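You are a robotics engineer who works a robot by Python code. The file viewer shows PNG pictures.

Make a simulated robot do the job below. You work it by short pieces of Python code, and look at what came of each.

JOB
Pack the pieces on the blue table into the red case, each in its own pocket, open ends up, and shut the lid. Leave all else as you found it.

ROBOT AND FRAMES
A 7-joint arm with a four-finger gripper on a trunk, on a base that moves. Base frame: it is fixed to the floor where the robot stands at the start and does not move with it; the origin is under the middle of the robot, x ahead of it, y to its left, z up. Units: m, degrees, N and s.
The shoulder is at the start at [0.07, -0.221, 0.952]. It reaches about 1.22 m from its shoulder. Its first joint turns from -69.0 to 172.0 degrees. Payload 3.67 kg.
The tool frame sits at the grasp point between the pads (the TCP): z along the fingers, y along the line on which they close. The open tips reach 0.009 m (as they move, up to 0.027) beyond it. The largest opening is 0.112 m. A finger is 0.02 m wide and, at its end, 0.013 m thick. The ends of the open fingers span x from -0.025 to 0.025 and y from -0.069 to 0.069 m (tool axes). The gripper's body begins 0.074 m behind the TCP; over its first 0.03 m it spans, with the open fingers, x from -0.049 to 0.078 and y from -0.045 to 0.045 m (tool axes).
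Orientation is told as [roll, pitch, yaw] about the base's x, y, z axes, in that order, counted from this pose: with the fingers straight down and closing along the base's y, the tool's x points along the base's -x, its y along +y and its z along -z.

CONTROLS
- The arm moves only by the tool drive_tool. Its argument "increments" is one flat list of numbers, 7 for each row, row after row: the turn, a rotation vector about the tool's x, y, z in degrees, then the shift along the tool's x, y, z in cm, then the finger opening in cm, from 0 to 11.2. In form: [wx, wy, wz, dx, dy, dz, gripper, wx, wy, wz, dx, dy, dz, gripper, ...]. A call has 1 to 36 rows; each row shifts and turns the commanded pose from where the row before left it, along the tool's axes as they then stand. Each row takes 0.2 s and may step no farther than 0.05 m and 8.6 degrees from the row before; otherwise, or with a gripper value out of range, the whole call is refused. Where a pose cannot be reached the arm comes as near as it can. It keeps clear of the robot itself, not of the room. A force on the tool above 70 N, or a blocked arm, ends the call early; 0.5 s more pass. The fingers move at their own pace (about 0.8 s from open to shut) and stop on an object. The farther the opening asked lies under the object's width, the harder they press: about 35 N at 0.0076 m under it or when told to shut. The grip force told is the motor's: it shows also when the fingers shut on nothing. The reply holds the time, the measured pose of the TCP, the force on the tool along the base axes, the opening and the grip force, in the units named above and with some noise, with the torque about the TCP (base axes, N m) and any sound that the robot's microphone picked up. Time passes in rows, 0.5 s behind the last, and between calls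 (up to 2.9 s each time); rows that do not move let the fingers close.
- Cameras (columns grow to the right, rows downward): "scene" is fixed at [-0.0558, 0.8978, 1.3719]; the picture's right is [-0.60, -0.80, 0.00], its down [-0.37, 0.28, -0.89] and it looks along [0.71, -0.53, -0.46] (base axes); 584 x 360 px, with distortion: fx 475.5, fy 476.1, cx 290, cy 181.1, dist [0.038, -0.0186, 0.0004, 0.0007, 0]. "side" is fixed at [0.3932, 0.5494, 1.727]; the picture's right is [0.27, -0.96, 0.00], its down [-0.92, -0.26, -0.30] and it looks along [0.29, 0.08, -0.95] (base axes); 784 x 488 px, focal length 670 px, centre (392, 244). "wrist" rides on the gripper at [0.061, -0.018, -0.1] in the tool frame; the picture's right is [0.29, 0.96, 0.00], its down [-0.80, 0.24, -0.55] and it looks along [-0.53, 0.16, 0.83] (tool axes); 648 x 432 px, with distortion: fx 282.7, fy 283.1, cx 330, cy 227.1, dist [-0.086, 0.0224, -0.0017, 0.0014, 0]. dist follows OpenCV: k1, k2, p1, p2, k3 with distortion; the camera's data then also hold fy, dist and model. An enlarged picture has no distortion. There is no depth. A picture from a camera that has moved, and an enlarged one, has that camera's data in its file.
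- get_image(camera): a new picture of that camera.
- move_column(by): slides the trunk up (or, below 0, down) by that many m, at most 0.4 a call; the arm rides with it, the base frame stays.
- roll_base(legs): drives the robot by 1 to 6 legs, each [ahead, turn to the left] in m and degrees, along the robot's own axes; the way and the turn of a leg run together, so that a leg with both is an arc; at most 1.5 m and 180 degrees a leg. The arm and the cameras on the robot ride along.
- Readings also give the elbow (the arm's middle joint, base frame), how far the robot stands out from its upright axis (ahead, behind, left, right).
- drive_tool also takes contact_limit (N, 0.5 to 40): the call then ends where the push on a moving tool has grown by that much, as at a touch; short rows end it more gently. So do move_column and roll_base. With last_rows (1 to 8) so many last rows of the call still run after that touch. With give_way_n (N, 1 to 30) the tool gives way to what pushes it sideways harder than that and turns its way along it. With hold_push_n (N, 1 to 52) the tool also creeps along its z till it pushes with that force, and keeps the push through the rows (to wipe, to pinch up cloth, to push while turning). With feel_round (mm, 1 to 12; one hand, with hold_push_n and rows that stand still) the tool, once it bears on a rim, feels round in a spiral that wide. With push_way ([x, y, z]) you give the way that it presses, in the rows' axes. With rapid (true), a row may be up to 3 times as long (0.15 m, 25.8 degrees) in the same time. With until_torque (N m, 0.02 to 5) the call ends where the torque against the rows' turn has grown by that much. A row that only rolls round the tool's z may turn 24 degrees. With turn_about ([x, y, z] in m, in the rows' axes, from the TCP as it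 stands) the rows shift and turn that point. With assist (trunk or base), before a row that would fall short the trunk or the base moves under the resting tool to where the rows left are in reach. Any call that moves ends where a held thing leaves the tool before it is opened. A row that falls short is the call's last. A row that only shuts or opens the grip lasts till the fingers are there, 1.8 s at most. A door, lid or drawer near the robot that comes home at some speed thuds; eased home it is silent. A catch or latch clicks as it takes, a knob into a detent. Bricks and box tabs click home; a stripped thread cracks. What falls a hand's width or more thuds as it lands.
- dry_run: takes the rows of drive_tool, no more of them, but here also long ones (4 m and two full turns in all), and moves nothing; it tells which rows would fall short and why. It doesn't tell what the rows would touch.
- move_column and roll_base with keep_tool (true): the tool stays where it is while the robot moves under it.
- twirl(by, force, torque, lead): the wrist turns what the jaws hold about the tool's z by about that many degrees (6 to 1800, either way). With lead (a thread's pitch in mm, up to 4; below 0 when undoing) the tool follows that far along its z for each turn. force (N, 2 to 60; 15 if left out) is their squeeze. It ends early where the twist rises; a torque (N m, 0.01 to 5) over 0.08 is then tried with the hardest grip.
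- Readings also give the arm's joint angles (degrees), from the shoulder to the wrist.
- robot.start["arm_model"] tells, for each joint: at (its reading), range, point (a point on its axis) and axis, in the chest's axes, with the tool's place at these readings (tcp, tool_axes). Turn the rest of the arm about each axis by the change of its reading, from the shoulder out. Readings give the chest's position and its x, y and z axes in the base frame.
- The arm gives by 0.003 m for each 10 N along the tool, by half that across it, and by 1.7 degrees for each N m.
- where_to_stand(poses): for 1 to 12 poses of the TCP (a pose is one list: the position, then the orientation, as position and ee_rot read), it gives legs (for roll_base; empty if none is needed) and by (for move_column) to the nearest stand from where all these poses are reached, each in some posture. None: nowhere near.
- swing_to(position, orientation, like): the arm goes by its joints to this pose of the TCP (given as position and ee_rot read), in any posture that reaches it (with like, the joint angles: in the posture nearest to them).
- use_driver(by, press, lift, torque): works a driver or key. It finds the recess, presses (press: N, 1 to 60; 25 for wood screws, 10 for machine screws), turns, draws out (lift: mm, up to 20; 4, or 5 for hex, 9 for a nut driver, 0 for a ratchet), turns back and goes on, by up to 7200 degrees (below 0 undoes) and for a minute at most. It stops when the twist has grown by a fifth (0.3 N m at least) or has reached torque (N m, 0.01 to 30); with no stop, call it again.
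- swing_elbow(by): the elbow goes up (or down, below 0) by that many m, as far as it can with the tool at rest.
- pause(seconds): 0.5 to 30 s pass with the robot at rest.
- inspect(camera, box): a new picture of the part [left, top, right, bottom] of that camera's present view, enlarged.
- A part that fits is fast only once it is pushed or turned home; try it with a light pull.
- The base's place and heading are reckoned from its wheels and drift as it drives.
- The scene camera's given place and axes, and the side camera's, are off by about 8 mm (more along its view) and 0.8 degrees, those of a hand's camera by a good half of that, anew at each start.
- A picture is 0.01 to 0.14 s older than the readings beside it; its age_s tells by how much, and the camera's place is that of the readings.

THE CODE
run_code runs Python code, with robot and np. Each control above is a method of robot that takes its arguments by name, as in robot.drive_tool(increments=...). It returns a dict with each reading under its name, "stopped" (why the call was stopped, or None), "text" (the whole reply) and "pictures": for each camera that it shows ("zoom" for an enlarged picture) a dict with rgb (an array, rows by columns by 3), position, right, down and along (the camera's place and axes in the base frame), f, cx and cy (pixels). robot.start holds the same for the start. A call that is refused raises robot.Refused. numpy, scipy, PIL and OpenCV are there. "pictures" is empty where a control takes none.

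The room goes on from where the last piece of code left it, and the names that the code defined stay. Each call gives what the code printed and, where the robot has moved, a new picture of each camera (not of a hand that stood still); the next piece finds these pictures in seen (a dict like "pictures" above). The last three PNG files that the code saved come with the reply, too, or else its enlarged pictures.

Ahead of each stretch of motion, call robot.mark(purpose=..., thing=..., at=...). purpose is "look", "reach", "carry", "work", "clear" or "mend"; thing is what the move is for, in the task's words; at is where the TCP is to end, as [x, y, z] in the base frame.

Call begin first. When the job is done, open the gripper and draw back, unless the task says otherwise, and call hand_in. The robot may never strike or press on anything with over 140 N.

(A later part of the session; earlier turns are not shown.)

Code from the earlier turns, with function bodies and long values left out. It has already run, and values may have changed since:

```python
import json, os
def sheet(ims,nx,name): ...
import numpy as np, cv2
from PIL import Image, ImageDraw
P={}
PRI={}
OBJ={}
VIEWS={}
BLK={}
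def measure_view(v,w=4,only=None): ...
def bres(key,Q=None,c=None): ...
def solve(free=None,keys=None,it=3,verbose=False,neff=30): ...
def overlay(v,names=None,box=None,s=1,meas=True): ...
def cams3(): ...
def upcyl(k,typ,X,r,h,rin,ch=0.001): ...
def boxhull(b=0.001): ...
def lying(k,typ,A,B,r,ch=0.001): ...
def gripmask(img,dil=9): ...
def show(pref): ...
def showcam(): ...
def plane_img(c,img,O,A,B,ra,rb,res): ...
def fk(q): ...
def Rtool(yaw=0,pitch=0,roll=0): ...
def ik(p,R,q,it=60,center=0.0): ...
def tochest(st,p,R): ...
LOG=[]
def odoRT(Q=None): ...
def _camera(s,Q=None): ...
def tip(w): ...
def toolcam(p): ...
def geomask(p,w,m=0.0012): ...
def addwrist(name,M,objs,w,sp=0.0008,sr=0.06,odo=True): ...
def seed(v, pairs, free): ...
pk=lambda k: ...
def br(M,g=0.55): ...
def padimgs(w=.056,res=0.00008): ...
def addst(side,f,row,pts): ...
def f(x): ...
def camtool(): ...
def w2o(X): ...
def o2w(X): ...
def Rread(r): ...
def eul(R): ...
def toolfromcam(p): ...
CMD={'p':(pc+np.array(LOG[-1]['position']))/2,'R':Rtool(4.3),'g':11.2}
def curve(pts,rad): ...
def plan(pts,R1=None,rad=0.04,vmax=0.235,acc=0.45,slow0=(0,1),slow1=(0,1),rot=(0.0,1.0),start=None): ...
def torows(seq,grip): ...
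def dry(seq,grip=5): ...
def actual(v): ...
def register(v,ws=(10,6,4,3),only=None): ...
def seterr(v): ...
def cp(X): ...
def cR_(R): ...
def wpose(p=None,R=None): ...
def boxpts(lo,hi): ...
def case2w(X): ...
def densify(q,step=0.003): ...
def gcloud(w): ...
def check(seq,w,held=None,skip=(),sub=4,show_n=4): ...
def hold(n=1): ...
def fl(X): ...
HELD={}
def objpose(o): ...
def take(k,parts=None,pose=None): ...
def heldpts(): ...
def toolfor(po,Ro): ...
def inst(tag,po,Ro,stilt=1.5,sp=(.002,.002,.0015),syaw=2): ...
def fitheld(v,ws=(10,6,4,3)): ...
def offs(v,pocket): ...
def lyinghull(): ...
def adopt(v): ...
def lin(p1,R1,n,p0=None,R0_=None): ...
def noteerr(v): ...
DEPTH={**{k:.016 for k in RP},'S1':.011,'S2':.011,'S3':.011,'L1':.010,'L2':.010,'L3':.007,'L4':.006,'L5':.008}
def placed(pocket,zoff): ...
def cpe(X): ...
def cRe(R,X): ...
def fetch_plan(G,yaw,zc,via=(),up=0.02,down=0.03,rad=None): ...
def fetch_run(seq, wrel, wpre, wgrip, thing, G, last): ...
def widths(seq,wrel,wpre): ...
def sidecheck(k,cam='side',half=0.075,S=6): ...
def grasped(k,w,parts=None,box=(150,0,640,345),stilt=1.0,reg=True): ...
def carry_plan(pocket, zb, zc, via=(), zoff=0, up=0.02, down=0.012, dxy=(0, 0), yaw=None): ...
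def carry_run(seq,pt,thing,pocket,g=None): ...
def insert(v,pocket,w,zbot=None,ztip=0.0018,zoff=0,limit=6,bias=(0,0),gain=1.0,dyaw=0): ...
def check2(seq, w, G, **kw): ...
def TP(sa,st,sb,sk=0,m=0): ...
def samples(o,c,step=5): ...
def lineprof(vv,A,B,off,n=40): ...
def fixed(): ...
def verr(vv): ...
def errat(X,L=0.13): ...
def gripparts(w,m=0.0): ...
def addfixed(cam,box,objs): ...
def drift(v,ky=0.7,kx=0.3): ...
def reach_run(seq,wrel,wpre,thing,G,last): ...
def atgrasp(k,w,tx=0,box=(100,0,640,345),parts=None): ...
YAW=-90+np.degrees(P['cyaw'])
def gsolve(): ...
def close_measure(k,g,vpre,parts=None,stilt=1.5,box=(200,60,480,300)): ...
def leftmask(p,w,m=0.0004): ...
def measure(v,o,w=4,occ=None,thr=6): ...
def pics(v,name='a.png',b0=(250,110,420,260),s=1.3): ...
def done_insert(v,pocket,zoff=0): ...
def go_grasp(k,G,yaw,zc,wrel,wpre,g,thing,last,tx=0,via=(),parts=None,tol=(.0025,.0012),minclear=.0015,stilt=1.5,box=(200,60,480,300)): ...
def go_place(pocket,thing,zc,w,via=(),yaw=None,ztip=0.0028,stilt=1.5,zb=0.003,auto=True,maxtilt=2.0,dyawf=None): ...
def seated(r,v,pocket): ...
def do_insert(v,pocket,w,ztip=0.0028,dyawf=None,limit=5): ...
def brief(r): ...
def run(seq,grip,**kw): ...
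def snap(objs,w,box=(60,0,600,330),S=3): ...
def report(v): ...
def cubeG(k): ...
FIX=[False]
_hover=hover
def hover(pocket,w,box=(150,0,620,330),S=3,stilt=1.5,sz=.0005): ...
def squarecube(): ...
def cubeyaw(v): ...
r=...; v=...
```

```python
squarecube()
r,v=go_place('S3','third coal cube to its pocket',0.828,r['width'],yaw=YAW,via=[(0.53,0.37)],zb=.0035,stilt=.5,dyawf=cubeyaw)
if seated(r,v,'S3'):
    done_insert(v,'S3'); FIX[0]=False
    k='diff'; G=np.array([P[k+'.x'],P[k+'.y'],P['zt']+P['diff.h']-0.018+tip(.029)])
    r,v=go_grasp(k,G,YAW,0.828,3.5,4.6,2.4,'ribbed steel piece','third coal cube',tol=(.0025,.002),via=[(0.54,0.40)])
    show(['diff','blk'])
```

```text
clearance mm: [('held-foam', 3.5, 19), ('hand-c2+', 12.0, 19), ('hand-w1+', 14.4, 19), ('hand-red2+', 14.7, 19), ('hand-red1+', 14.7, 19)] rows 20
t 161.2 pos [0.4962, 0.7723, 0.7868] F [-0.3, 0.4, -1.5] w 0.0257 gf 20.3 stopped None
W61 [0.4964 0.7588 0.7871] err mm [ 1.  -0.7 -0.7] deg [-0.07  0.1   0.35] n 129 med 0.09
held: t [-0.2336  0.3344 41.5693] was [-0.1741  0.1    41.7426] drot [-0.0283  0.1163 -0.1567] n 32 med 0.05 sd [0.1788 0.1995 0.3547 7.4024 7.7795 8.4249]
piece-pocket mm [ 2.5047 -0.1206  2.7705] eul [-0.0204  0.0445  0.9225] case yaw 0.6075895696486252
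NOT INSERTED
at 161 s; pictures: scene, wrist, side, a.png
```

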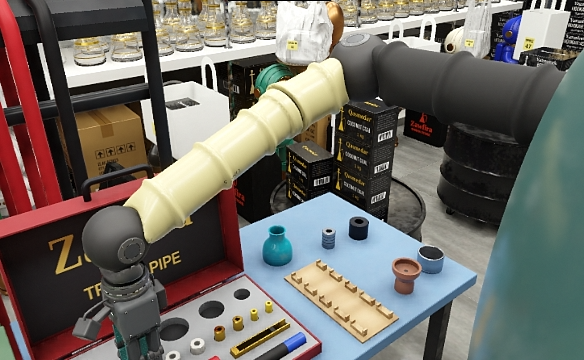

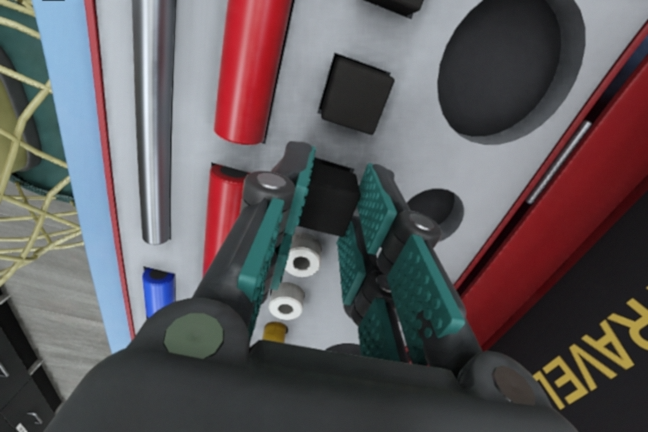

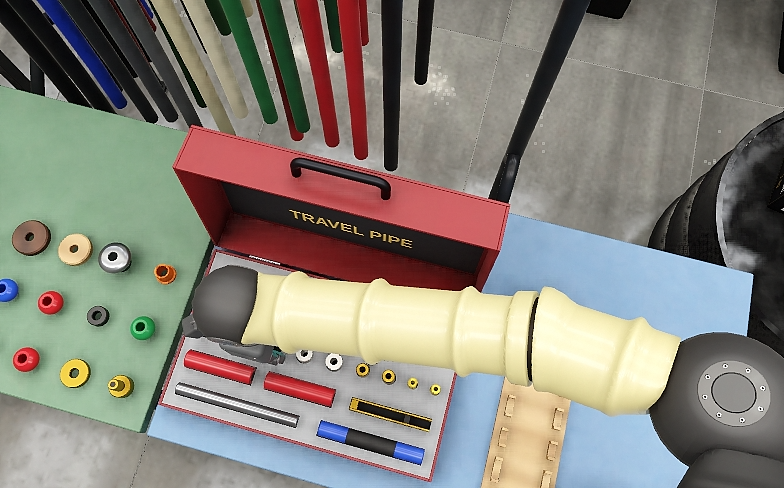

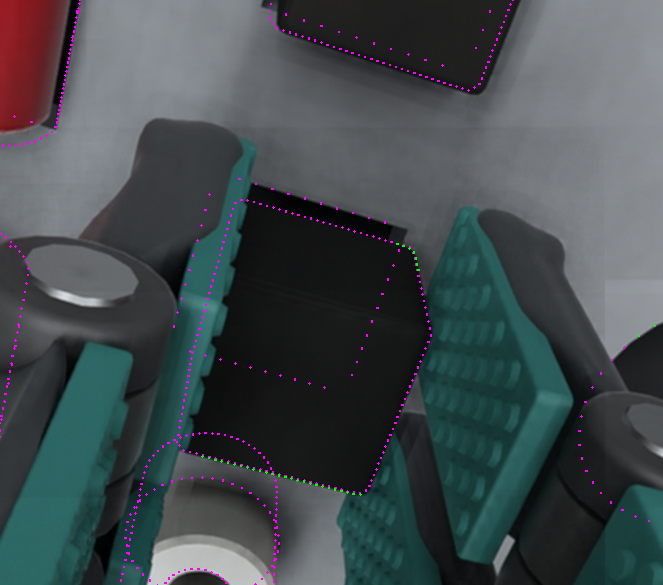

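```python
print([(k[1],len(BLK[k][0]),round(float(np.median(np.abs(bres(k)))),2)) for k in BLK if k[0]==v.name]); print(LOG[-1]['position'],CMD['p'],toolfromcam(v.p)[0]); show([v.own])
overlay(v,s=.9).save('a.png')
```

```text
[('P1', 34, 0.35), ('P2', 25, 0.18), ('S2', 20, 0.06), ('L4', 18, 0.09), ('c3@W61', 33, 1.02)]
[0.4962, 0.7723, 0.7868] [0.4951 0.7701 0.7878] [0.496  0.7694 0.7881]
W61 {'0': 0.79, '3': 0.0, '1': -0.78, '4': -0.11, '2': -0.46, '5': -0.97} []
at 161 s; pictures: a.png
```

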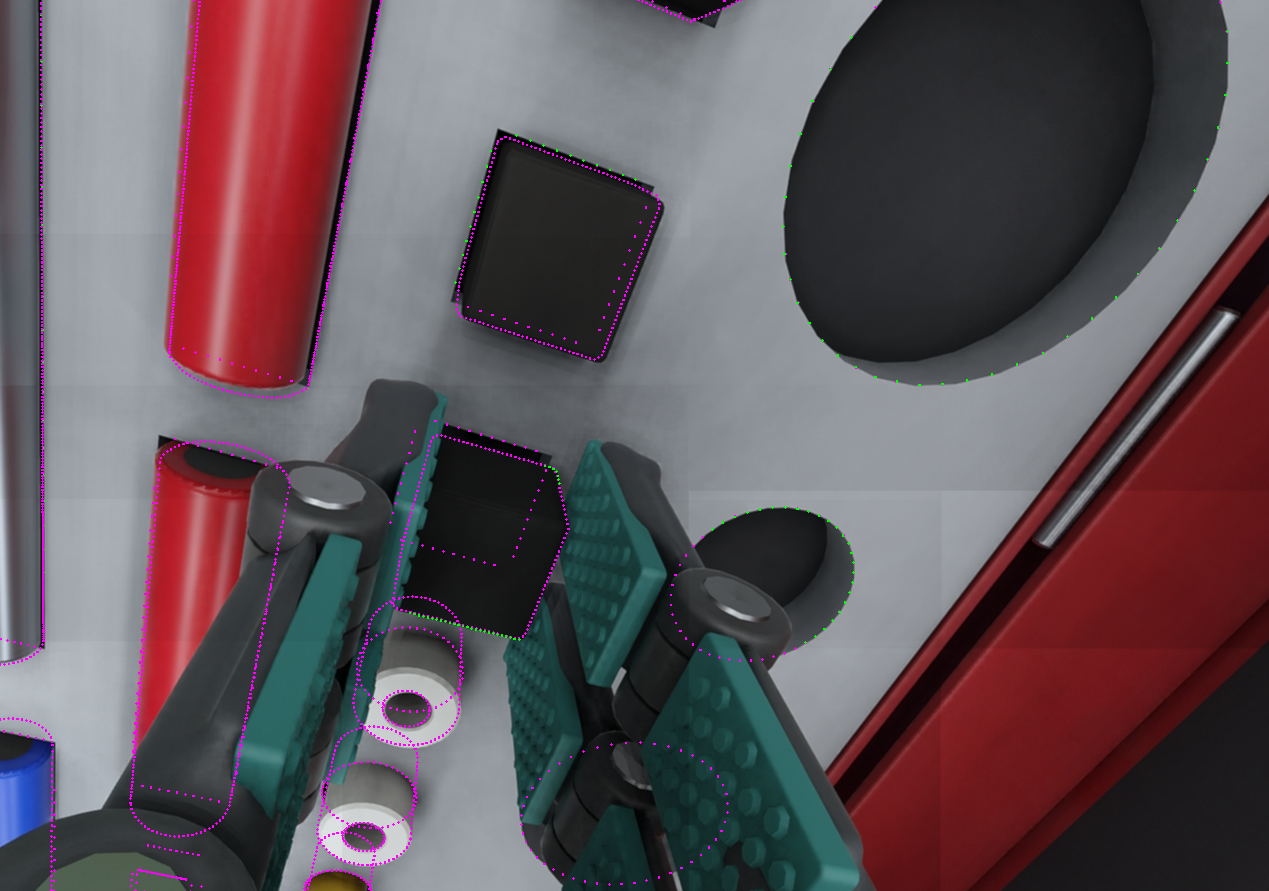

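```python
def approach(v,pocket,w,gap=0.0015,stilt=.7):
    adopt(v); noteerr(v); p,R=wpose(); pb=p+R@HELD['t']; b=drift(v,ky=.4,kx=.3)
    d=odoRT()[0].T@np.array([P[pocket+'.x']-pb[0]+b[0],P[pocket+'.y']-pb[1]+b[1],min(P['zf']+gap-pb[2],0)]); print('step',d*1000)
    r=run(lin(CMD['p']+d,CMD['R'],2),CMD['g']); v=hover(pocket,w,stilt=stilt); offs(v,pocket); return r,v
r,v=approach(v,'S3',r['width'])
def final_insert(v,pocket,w,ztip=.0028):
    po,Ro=objpose(OBJ[v.hn[0]]); d=po-pk(pocket)
    if np.hypot(*d[:2])>0.0018: print('NOT INSERTED'); pics(v); return None,v
    r=insert(v,pocket,w,zbot=-DEPTH[pocket]+0.0003,ztip=ztip,bias=drift(v,ky=.25,kx=.2),limit=5)
    v2=hover(pocket,r['width'],stilt=.7,sz=.001); offs(v2,pocket)
    pics(v,'a.png',s=1.0); pics(v2,'b.png',s=1.0); sheet([Image.open('a.png'),Image.open('b.png')],2,'a.png'); os.remove('b.png')
    return r,v2
r,v=final_insert(v,'S3',r['width'])
if seated(r,v,'S3'):
    done_insert(v,'S3'); FIX[0]=False
    k='diff'; G=np.array([P[k+'.x'],P[k+'.y'],P['zt']+P['diff.h']-0.018+tip(.029)])
    r,v=go_grasp(k,G,YAW,0.828,3.5,4.6,2.4,'ribbed steel piece','third coal cube',tol=(.0025,.002),via=[(0.54,0.40)])
    show(['diff','blk'])
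```

```text
hover err [ 0.9503 -0.7397 -0.6995] post mean [-1.3925 -0.5296  0.3891] drift [-0.8528  0.084 ]
step [-1.652   0.0311 -1.2705]
t 161.9 pos [0.4942, 0.77, 0.7865] F [-0.7, -0.9, 0.2] w 0.0257 gf 20.4 stopped None
W62 [0.4937 0.7587 0.7863] err mm [-0.1 -0.9 -0.2] deg [-0.06  0.11  0.31] n 124 med 0.09
held: t [-0.1351  0.2842 41.5101] was [-0.1741  0.1    41.7426] drot [-0.0284  0.3201 -0.1048] n 30 med 0.05 sd [ 0.1824  0.2355  0.4021  8.8666 10.2994 11.4333]
piece-pocket mm [-0.2336 -0.2223  1.9602] eul [-0.0076  0.0572  0.8891] case yaw 0.6075895696486252
hover err [-0.1261 -0.8907 -0.2393] post mean [-1.3914 -0.5293  0.389 ] drift [-0.4031  0.0904]
gap 1.96 shift [0.6362 0.1341] dz -12.66 bottom ends at -10.7
t 163.2 pos [0.4934, 0.7696, 0.7743] F [-0.8, 0.4, -0.5] w 0.0257 gf 20.5 stopped None
W63 [0.4933 0.7591 0.7741] err mm [-1.1 -0.6  0.2] deg [-0.01  0.16  0.32] n 109 med 0.09
held: t [-0.3261  0.263  41.6647] was [-0.1741  0.1    41.7426] drot [-0.0048  0.0298 -0.0427] n 27 med 0.05 sd [ 0.3659  0.5687  0.8755  9.2522 11.4706 11.702 ]
piece-pocket mm [ -0.6222   0.2646 -10.2373] eul [0.0413 0.108  0.9005] case yaw 0.6075895696486252
SEATED
clearance mm: [('hand-c3+', 3.9, 0), ('hand-red2+', 4.7, 0), ('hand-red1+', 4.9, 0), ('hand-foam', 6.6, 0), ('hand-diff', 8.1, 17)] rows 18
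t 163.8 pos [0.4934, 0.7695, 0.7744] F [-0.4, -0.5, 0.8] w 0.0345 gf 0.1 stopped None
t 167.9 pos [0.6109, 0.2772, 0.7699] F [0.1, -0.5, -0.6] w 0.0465 gf 0.0 stopped None
W64 [0.6082 0.2652 0.7698] err mm [-1.5 -0.6  0.1] deg [ 0.02  0.11 -0.16] n 258 med 0.3
piece in tool mm [-0.1346  0.1904 51.2701] wanted x 0 yaw rel 0.39284989157698647 [('diff', 165), ('blk', 93)]
t 168.4 pos [0.6112, 0.2769, 0.7695] F [-0.8, 0.6, 0.3] w 0.0287 gf 13.1 stopped None
in hand mm [-0.1255  0.1985 51.2756]
W65 [0.6083 0.2652 0.7697] err mm [-1.5 -0.7  0. ] deg [-0.    0.11 -0.17] n 135 med 0.3
held: t [-0.0976  0.3002 51.2866] was [-0.1255  0.1985 51.2756] drot [-0.0638 -0.0501 -0.2652] n 135 med 0.3 sd [ 0.0903  0.0801  0.1881 28.4884  2.5496  2.6294]
axis in tool [ 0.0015 -0.0021 -1.    ]
diff {'x': 608.45, 'y': 265.16, 'r': 15.43, 'h': 41.99, 'ri': 7.31} [('W47', 12, 0.44), ('W51', 24, 0.36), ('W55', 152, 0.46), ('W64', 165, 0.45)]
blk {'x': 596.95, 'y': 178.32, 'r': 23.41, 'h': 40.07, 'ri': 10.99} [('W47', 12, 0.18), ('W55', 51, 0.09), ('W59', 103, 0.11), ('W64', 93, 0.08)]
at 168 s; pictures: scene, wrist, side, b.png, a.png
```

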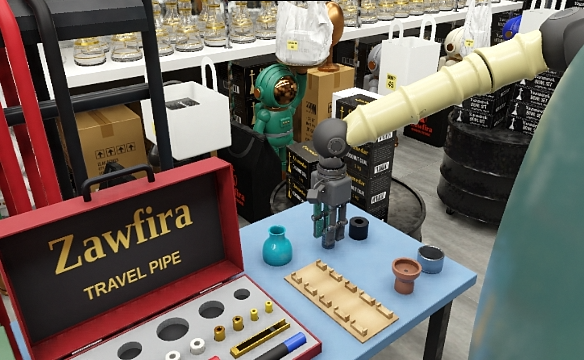

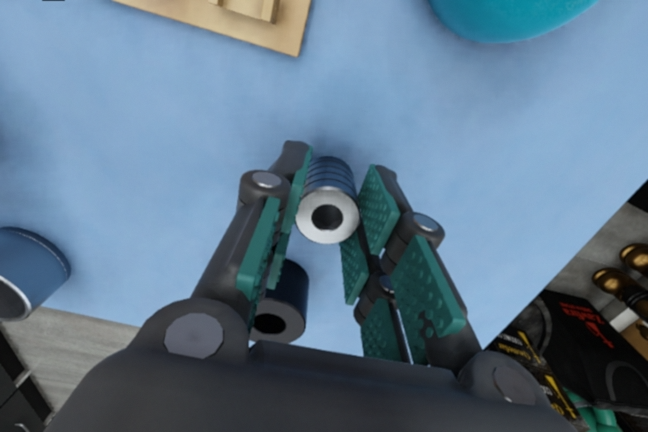

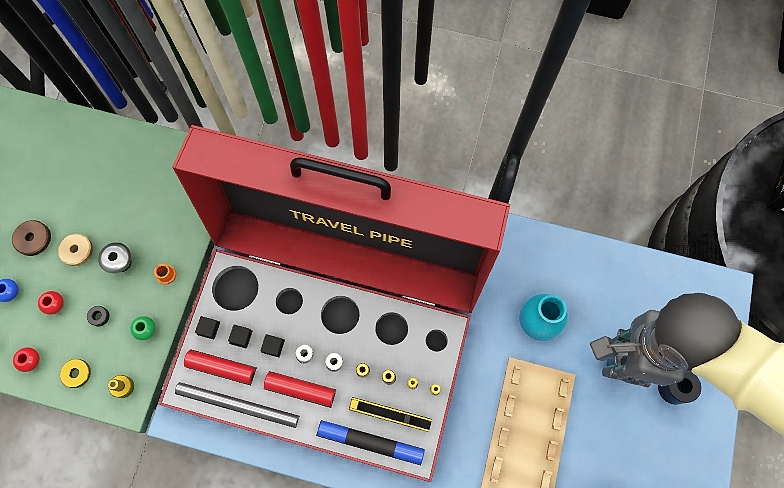

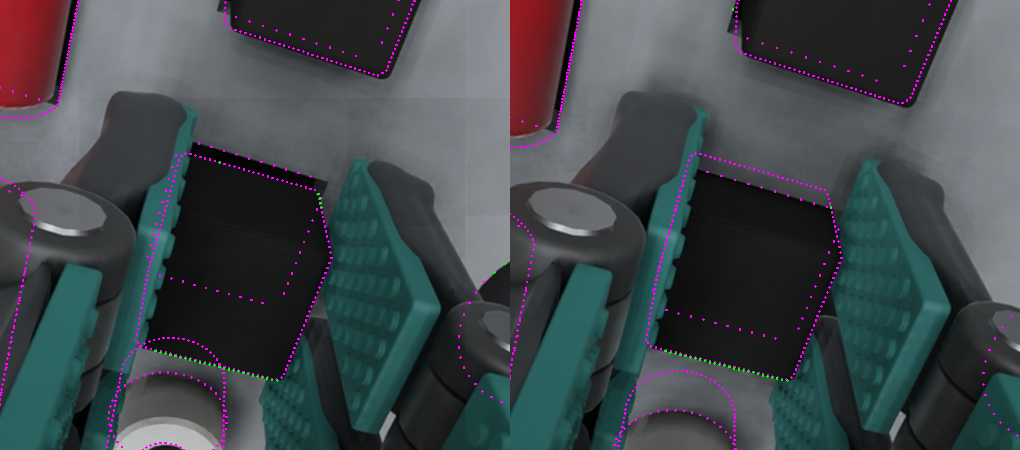

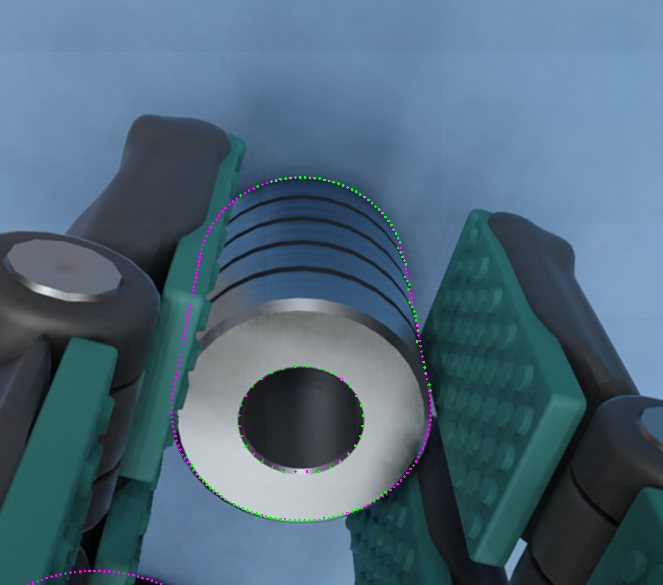

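```python
def go_place(pocket,thing,zc,w,via=(),yaw=None,ztip=0.0028,stilt=1.5,zb=0.0035,auto=True,maxtilt=2.0,box=(150,0,620,330)):
    seq,pt=carry_plan(pocket,zb,zc,via,yaw=yaw); out=check2(seq,w,pt,held=heldpts(),skip=('table',),show_n=6)
    if out[0][1][0]<0.0018: print('NOT MOVED'); return None,None
    r=carry_run(seq,pt,thing,pocket)
    if r['stopped']: return r,None
    v=hover(pocket,r['width'],stilt=stilt,box=box); offs(v,pocket); globals()['vh']=v
    po,Ro=objpose(OBJ[v.hn[0]]); d=po-pk(pocket); tilt=np.degrees(np.arccos(Ro[2,2]))
    rr=np.concatenate([bres(k) for k in BLK if k[0]==v.name and k[1] in v.hn])
    if not auto or np.hypot(*d[:2])>0.0035 or tilt>maxtilt or (np.median(np.abs(rr))>0.7 and not FIX[0]) or np.linalg.norm(v.ht-HELD['t'])>0.0012: print('NOT INSERTED'); pics(v); return r,v
    if np.hypot(*d[:2])>0.0018:
        r,v=approach(v,pocket,r['width']); return final_insert(v,pocket,r['width'],ztip)
    return do_insert(v,pocket,r['width'],ztip)
r,v=go_place('P5','ribbed steel piece to its pocket',0.825,r['width'],yaw=YAW,via=[(0.562,0.36)],stilt=.7)
if seated(r,v,'P5'):
    done_insert(v,'P5')
    k='blk'; G=np.array([P[k+'.x'],P[k+'.y'],P['zt']+P['blk.h']-0.017+tip(.046)])
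    r,v=go_grasp(k,G,YAW,0.828,4.0,6.2,4.1,'black cylinder','ribbed steel piece',tol=(.003,.002),via=[(0.558,0.37)])
```

```text
clearance mm: [('held-foam', 3.5, 11), ('held-wallR', 19.1, 9), ('hand-lid', 19.5, 11), ('hand-vaserim', 33.7, 4), ('held-vase', 45.9, 4)] rows 12
t 171.3 pos [0.5668, 0.5423, 0.7974] F [-0.5, 0.5, -1.3] w 0.0287 gf 16.9 stopped None
W66 [0.5673 0.5309 0.7977] err mm [-0.5 -1.1  0.4] deg [ 0.17  0.22 -0.15] n 178 med 0.2
held: t [-0.042   0.2799 51.3547] was [-0.0976  0.3002 51.2866] drot [-0.0537  0.1649 -0.1694] n 116 med 0.25 sd [ 0.1063  0.1033  0.2394 30.8757  3.1157  2.9758]
piece-pocket mm [ 0.8909 -0.5275  3.7197] eul [ 0.2536 -0.0198  0.4677] case yaw 0.6048012029812257
hover err [-0.495  -1.0589  0.4395] post mean [-1.411  -0.3125  0.4507] drift [-0.5164  0.4105]
gap 3.72 shift [-0.3749  0.1157] dz -19.26 bottom ends at -15.54
t 172.8 pos [0.5679, 0.5425, 0.7787] F [0.5, 0.0, -0.3] w 0.0287 gf 16.6 stopped None
W67 [0.5662 0.5315 0.7785] err mm [-1.1 -0.6  0.5] deg [ 0.09  0.24 -0.17] n 139 med 0.31
held: t [-0.1215  0.4301 51.4338] was [-0.042   0.2799 51.3547] drot [-0.1471 -0.0254  0.1429] n 86 med 0.47 sd [ 0.2719  0.426   0.4082 32.064   6.2514  5.4327]
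piece-pocket mm [  0.0057  -0.1425 -15.5559] eul [ 0.1456 -0.1455  0.3035] case yaw 0.6048012029812257
SEATED
clearance mm: [('hand-diff+', 4.7, 1), ('hand-blk', 7.9, 13), ('hand-lid', 9.7, 2), ('hand-wallR', 10.3, 0), ('hand-foam', 11.2, 0)] rows 14
t 173.3 pos [0.5679, 0.5423, 0.7786] F [0.5, 0.2, 0.6] w 0.04 gf 0.1 stopped None
t 176.6 pos [0.5987, 0.1902, 0.768] F [0.1, 0.7, 0.2] w 0.0621 gf 0.0 stopped None
W68 [0.5969 0.1772 0.7672] err mm [-1.2 -1.9 -1.1] deg [ 0.12  0.25 -0.21] n 208 med 0.14
piece in tool mm [ 0.9555  0.1977 48.7308] wanted x 0 yaw rel 0.3616415075296402 [('blk', 208)]
t 177.7 pos [0.5974, 0.1899, 0.7695] F [0.4, 0.2, 2.0] w 0.0456 gf 17.4 stopped None
in hand mm [ 0.942   0.1947 48.7489]
W69 [0.5969 0.1772 0.7672] err mm [-1.3 -1.8 -1. ] deg [ 0.12  0.25 -0.21] n 214 med 0.19
held: t [ 1.2945  0.5201 49.2262] was [ 0.942   0.1947 48.7489] drot [-0.0674 -0.0341 -0.1865] n 214 med 0.19 sd [ 0.0591  0.057   0.1064 20.8814  2.4858  2.1814]
axis in tool [ 0.0033 -0.0044 -1.    ]
at 178 s; pictures: scene, wrist, side, b.png, a.png
```

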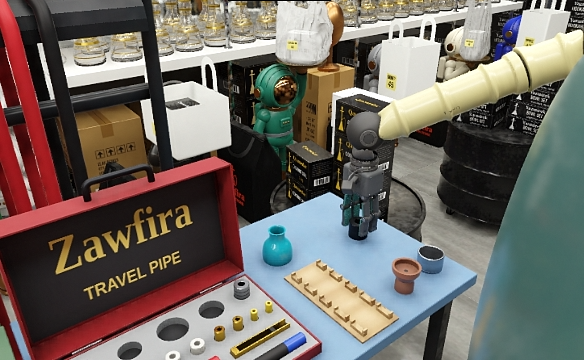

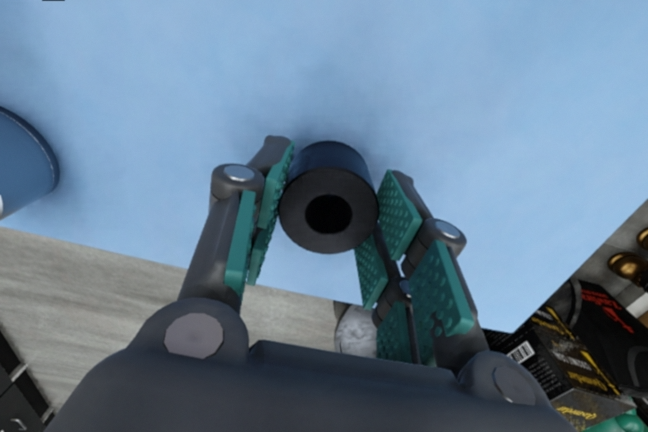

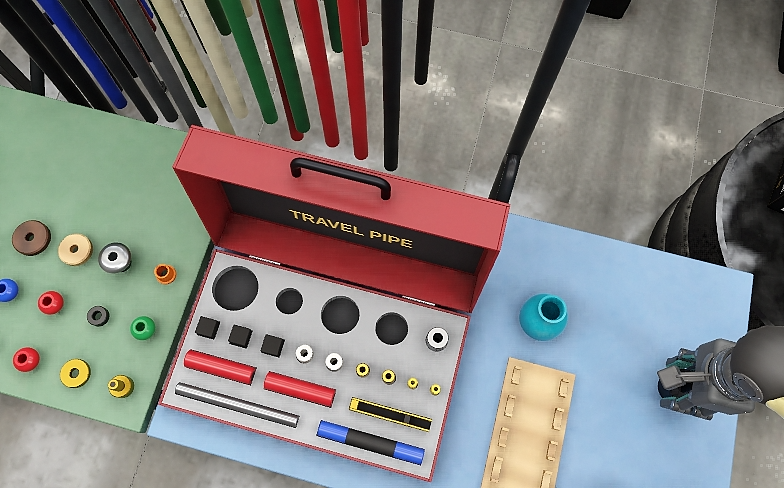

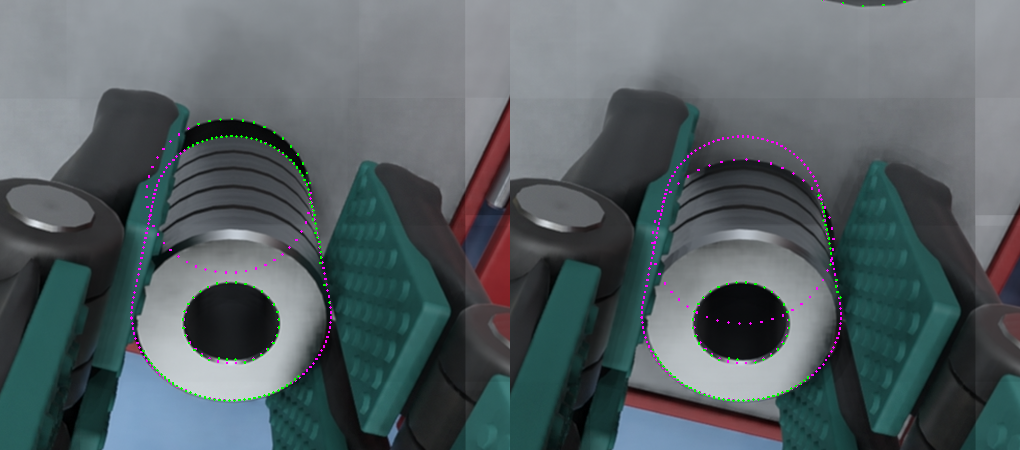

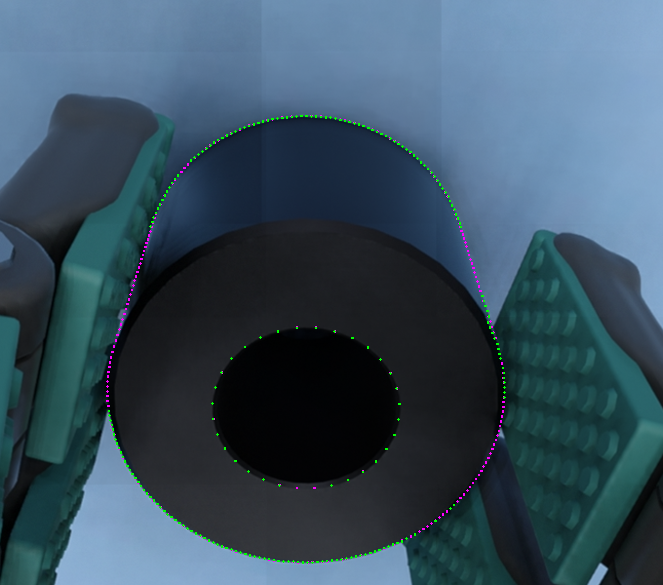

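```python
r,v=go_place('P4','black cylinder to its pocket',0.835,r['width'],yaw=YAW,via=[(0.558,0.36)],stilt=.4)
if seated(r,v,'P4'):
    done_insert(v,'P4'); show(['cup','bowl'])
    k='cup'; G=np.array([P[k+'.x'],P[k+'.y'],P['zt']+P['cup.h']-0.015+tip(.055)])
    seq=fetch_plan(G,YAW,0.835); out=check2(seq,widths(seq,5.6,7.4),G,show_n=5); dr=dry(seq)
    if out[0][1][0]>.0015 and 'every row' in dr['text']:
        r=reach_run(seq,5.6,7.4,'steel cup',G,'black cylinder')
        vpre,t=atgrasp('cup',r['width']); overlay(vpre,s=.9).save('a.png')
```

```text
clearance mm: [('held-foam', 3.5, 14), ('held-diff+', 12.7, 11), ('hand-lid', 15.7, 14), ('held-wallF', 20.7, 13)] rows 15
t 181.1 pos [0.5651, 0.6081, 0.7943] F [0.2, -0.1, -1.1] w 0.0456 gf 17.3 stopped None
W70 [0.5655 0.5965 0.7948] err mm [-1.3 -2.3 -0.4] deg [-0.12 -0.17 -0.11] n 238 med 0.21
held: t [ 1.3996  0.4573 49.1904] was [ 1.2945  0.5201 49.2262] drot [0.0554 0.1349 0.0861] n 184 med 0.21 sd [ 0.0726  0.0752  0.1398 25.048   2.933   2.568 ]
piece-pocket mm [ 0.3508 -1.7895  2.9603] eul [-0.1806 -0.4569  0.1973] case yaw 0.5999204230476121
hover err [-1.2641 -2.3096 -0.4046] post mean [-1.398  -0.4158  0.4513] drift [-0.1902  0.7575]
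step [-0.164   1.0315 -1.4603]
t 181.7 pos [0.5651, 0.609, 0.7937] F [0.5, 0.0, -1.1] w 0.0456 gf 17.5 stopped None
W71 [0.5653 0.5979 0.7933] err mm [-1.3 -1.9 -0.4] deg [-0.16 -0.14 -0.14] n 231 med 0.21
held: t [ 1.3843  0.4605 49.2091] was [ 1.3996  0.4573 49.1904] drot [0.0118 0.0133 0.0868] n 179 med 0.2 sd [ 0.0738  0.075   0.1428 24.978   3.0755  2.6596]
piece-pocket mm [ 0.1257 -0.3667  1.4364] eul [-0.2099 -0.4093  0.0805] case yaw 0.5999204230476121
hover err [-1.3034 -1.8662 -0.4481] post mean [-1.3981 -0.4171  0.4509] drift [-0.169   0.3623]
gap 1.44 shift [0.0433 0.0045] dz -17.14 bottom ends at -15.7
t 183.2 pos [0.5661, 0.6102, 0.7777] F [-1.2, -1.7, 0.1] w 0.0456 gf 17.4 stopped None
W72 [0.566  0.599  0.7772] err mm [-0.6 -0.8  0.7] deg [-0.23 -0.07 -0.17] n 159 med 0.15
held: t [ 1.2911  0.4883 49.2848] was [ 1.3843  0.4605 49.2091] drot [-0.0457 -0.0875  0.0498] n 113 med 0.14 sd [ 0.118   0.2203  0.1791 26.1841  4.5294  3.5195]
piece-pocket mm [  0.8648   0.5803 -14.6616] eul [-0.3653 -0.3911  0.002 ] case yaw 0.5999204230476121
SEATED
cup {'x': 414.17, 'y': 142.44, 'r': 27.83, 'h': 38.1, 'ri': 25.42} [('C0', 125, 0.23), ('W1', 41, 0.25), ('W3', 8, 0.12)]
bowl {'x': 399.51, 'y': 243.97, 'h': 58.92, 'ro': 28.93, 'ri': 23.92, 'r': 19.35} [('W1', 17, 0.14), ('W3', 48, 0.07), ('W4', 33, 0.17), ('W9', 15, 0.18)]
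clearance mm: [('hand-blk+', 4.7, 0), ('hand-lid', 5.2, 2), ('hand-wallF', 5.3, 0), ('hand-cup', 9.4, 15), ('hand-foam', 11.1, 0)] rows 17
17 every row is in reach
t 183.8 pos [0.5664, 0.6102, 0.7776] F [0.4, -0.6, 0.4] w 0.0561 gf 0.1 stopped None
t 187.6 pos [0.4154, 0.1547, 0.7673] F [-0.3, -0.1, 0.1] w 0.074 gf 0.1 stopped None
W73 [0.4147 0.1415 0.766 ] err mm [-0.9 -1.8 -1.2] deg [-0.14 -0.14  0.13] n 304 med 0.8
piece in tool mm [ 0.9945 -0.7135 47.5594] wanted x 0 yaw rel 0.7046519918552718 [('bowlrim', 52), ('cup', 252)]
at 188 s; pictures: scene, wrist, side, b.png, a.png
```

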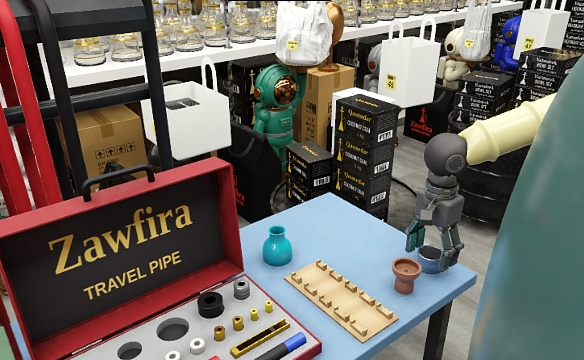

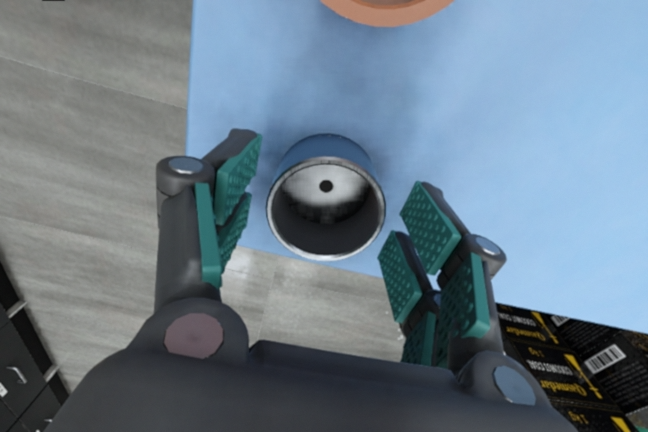

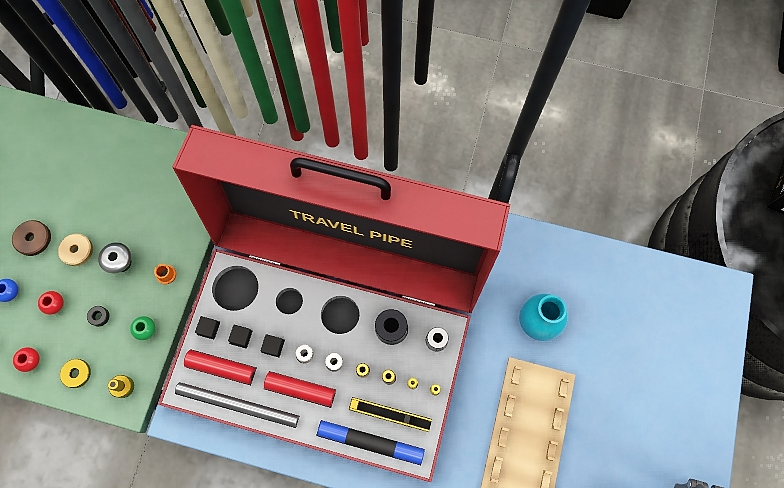

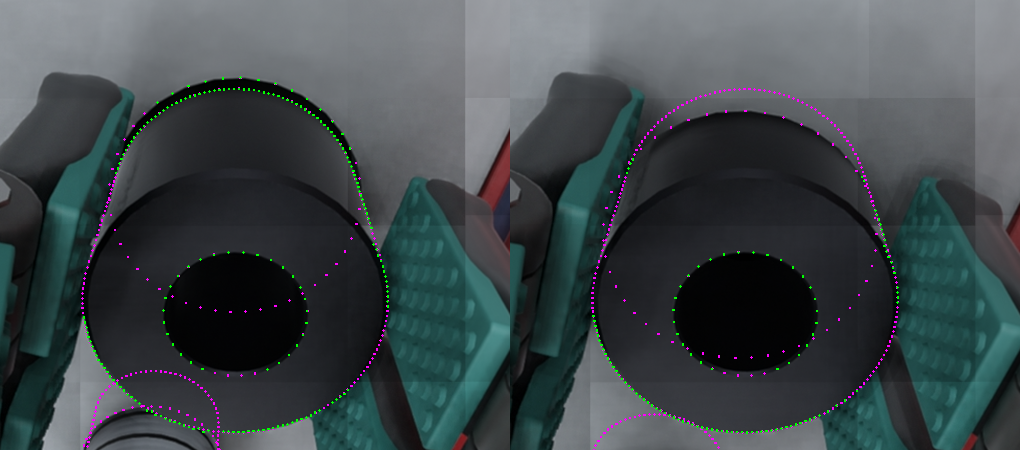

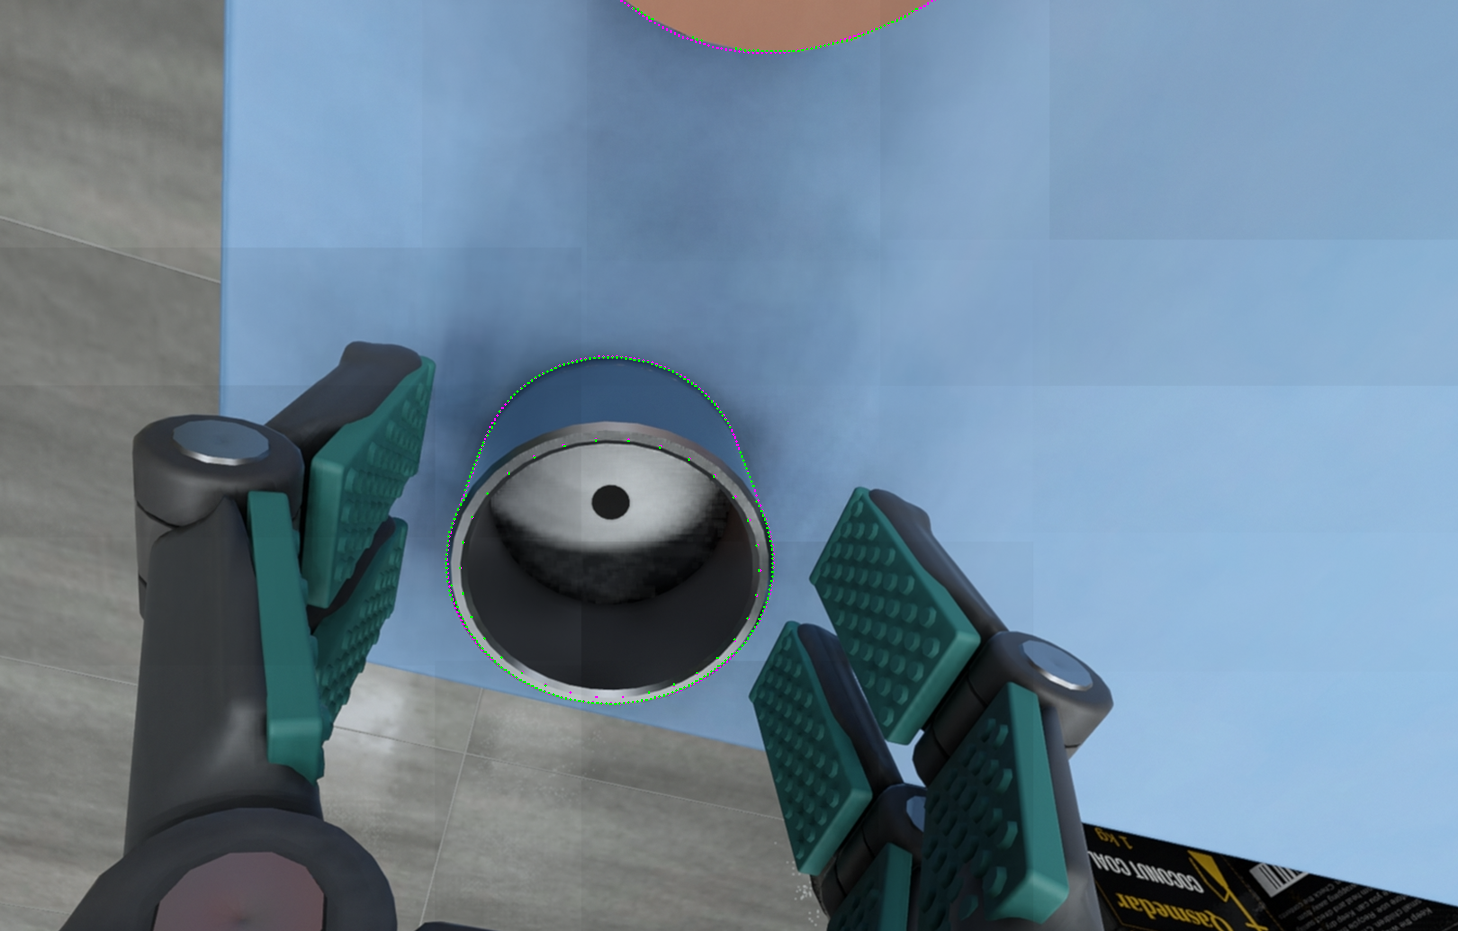

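```python
OBJ['cup'].curves=[]; PRI['cup.r']=(.02795,.00005)
for kk in [k for k in BLK if k[1]=='cup']: BLK.pop(kk)
BLK.pop((vpre.name,'bowlrim'),None)
for w_ in (4,3,3):
    for vv in (VIEWS['C0'],VIEWS['W1'],vpre): measure_view(vv,w_,only=['cup'])
    solve(free=lambda n:n.startswith('cup.') or n.startswith(vpre.own+'.'),keys=[k for k in BLK if k[1]=='cup'],it=2)
show(['cup']); report(vpre); seterr(vpre)
r,v=close_measure('cup',5.0,vpre,stilt=.5); pics(v,b0=(240,110,420,280))
```

```text
cup {'x': 414.27, 'y': 142.33, 'r': 27.92, 'h': 37.78, 'ri': 25.42} [('C0', 93, 0.43), ('W1', 37, 0.22), ('W73', 222, 0.33)]
W73 [0.4149 0.1417 0.7662] err mm [-0.8 -1.6 -1. ] deg [-0.11 -0.07 -0.13] n 222 med 0.33
t 188.8 pos [0.4158, 0.1546, 0.7676] F [-0.1, 0.3, 0.7] w 0.0545 gf 17.4 stopped None
in hand mm [ 0.6899 -0.7273 47.7523]
W74 [0.4149 0.1417 0.7662] err mm [-0.8 -1.6 -1. ] deg [-0.11 -0.07 -0.13] n 202 med 0.5
held: t [ 0.7892  0.0707 47.7309] was [ 0.6899 -0.7273 47.7523] drot [-0.4223  0.549   0.099 ] n 202 med 0.5 sd [ 0.073   0.0671  0.1133 19.6297  6.8742  4.6864]
axis in tool [-0.011  -0.0052 -0.9999]
at 189 s; pictures: scene, wrist, side, a.png
```

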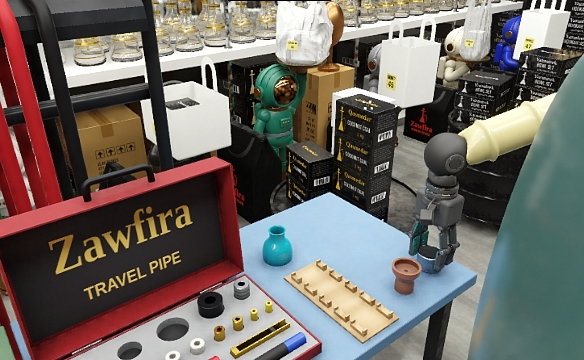

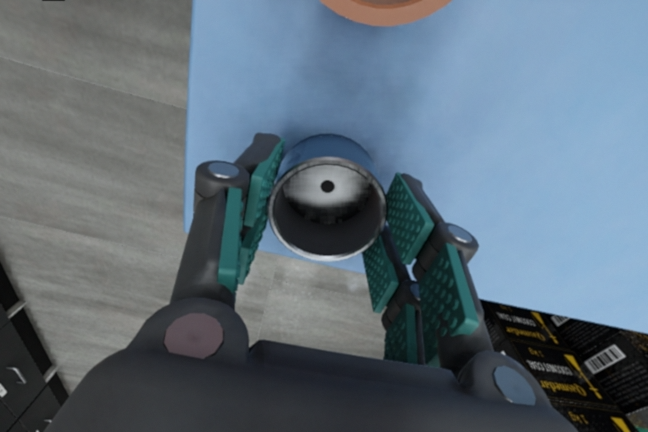

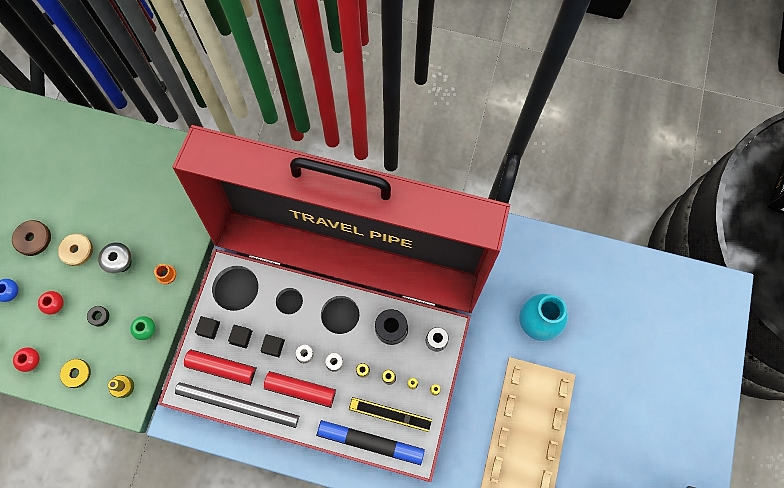

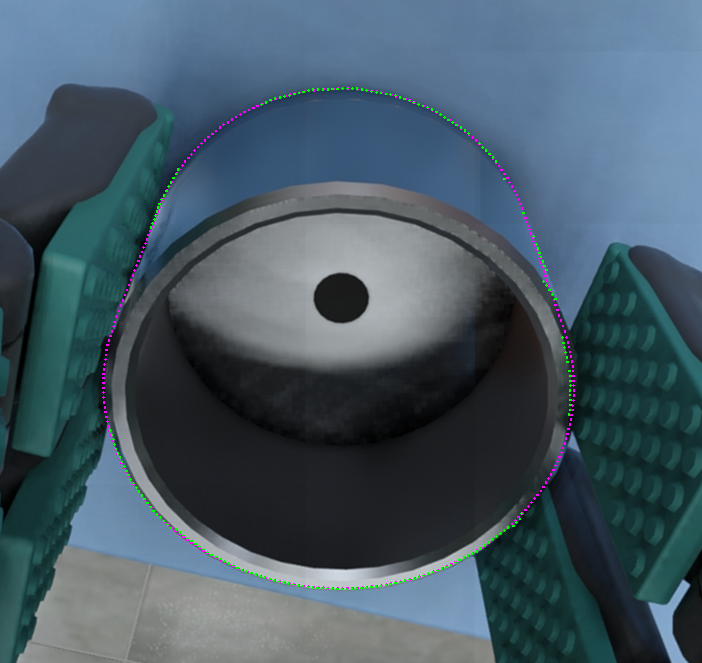

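```python
HELD['R']=Rtool(YAW).T
r,v=go_place('P3','steel cup to its pocket',0.842,r['width'],yaw=YAW,via=[(0.545,0.45)],stilt=.4)
if seated(r,v,'P3'):
    done_insert(v,'P3')
    G=np.array([P['bowl.x'],P['bowl.y'],P['zt']+P['bowl.h']-0.011+tip(.057)])
    seq=fetch_plan(G,YAW,0.838); out=check2(seq,widths(seq,6.3,7.4),G,show_n=5); dr=dry(seq)
    if out[0][1][0]>.0015 and 'every row' in dr['text']:
        r=reach_run(seq,6.3,7.4,'clay bowl',G,'steel cup')
        vpre,t=atgrasp('bowl',r['width']); pics(vpre,b0=(230,90,440,290))
```

```text
clearance mm: [('held-foam', 3.4, 18), ('hand-lid', 11.1, 18), ('held-bowlrim', 15.8, 4), ('held-wallF', 16.0, 17), ('hand-wallF', 19.8, 18), ('held-blk+', 21.0, 15)] rows 19
t 193.1 pos [0.5649, 0.6888, 0.7931] F [-0.5, 1.2, 0.2] w 0.0545 gf 17.1 stopped None
W75 [0.5654 0.6768 0.7934] err mm [-0.8 -1.7 -0.4] deg [-0.01 -0.01 -0.11] n 223 med 0.26
held: t [ 0.9295 -0.064  47.3346] was [ 0.7892  0.0707 47.7309] drot [0.0676 0.0089 0.0231] n 174 med 0.28 sd [ 0.0677  0.0697  0.1239 21.2109  5.285   4.3477]
piece-pocket mm [ 0.4459 -0.7652  3.4511] eul [ 0.0285  0.0016 -0.1086] case yaw 0.5999204230476121
hover err [-0.7929 -1.7342 -0.4009] post mean [-1.3099 -0.5147  0.4444] drift [-0.3568  0.6707]
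gap 3.45 shift [-0.0894  0.0941] dz -19.58 bottom ends at -16.13
t 194.7 pos [0.5635, 0.6895, 0.7741] F [0.0, 0.8, -0.7] w 0.0545 gf 17.4 stopped None
W76 [0.5645 0.6779 0.7745] err mm [-1.6 -0.7  0.2] deg [-0.18 -0.05 -0.12] n 161 med 0.35
held: t [ 0.3565  0.2394 47.9531] was [ 0.9295 -0.064  47.3346] drot [ 0.1042 -0.4679  0.535 ] n 125 med 0.42 sd [ 0.1068  0.1644  0.1586 23.3377  7.6056  5.9925]
piece-pocket mm [ -0.1336  -0.3826 -16.1016] eul [-0.6061  0.0526 -0.6494] case yaw 0.5999204230476121
SEATED
clearance mm: [('hand-cup+', 3.4, 1), ('hand-wallF', 3.5, 0), ('hand-lid', 5.3, 2), ('hand-bowlrim', 8.4, 16), ('hand-foam', 9.3, 0)] rows 17
17 every row is in reach
t 195.2 pos [0.5634, 0.6894, 0.7739] F [-0.8, 0.1, -0.8] w 0.0635 gf 0.0 stopped None
t 199.1 pos [0.402, 0.254, 0.7912] F [0.1, -0.8, 0.6] w 0.0739 gf 0.2 stopped None
W77 [0.4009 0.2428 0.7908] err mm [-0.1 -2.  -1. ] deg [-0.19  0.01 -0.14] n 241 med 0.26
piece in tool mm [ 1.398  -1.4432 72.3085] wanted x 0 yaw rel 0.4319338083152786 [('bowlrim', 208), ('bowl', 33)]
at 199 s; pictures: scene, wrist, side, b.png, a.png
```

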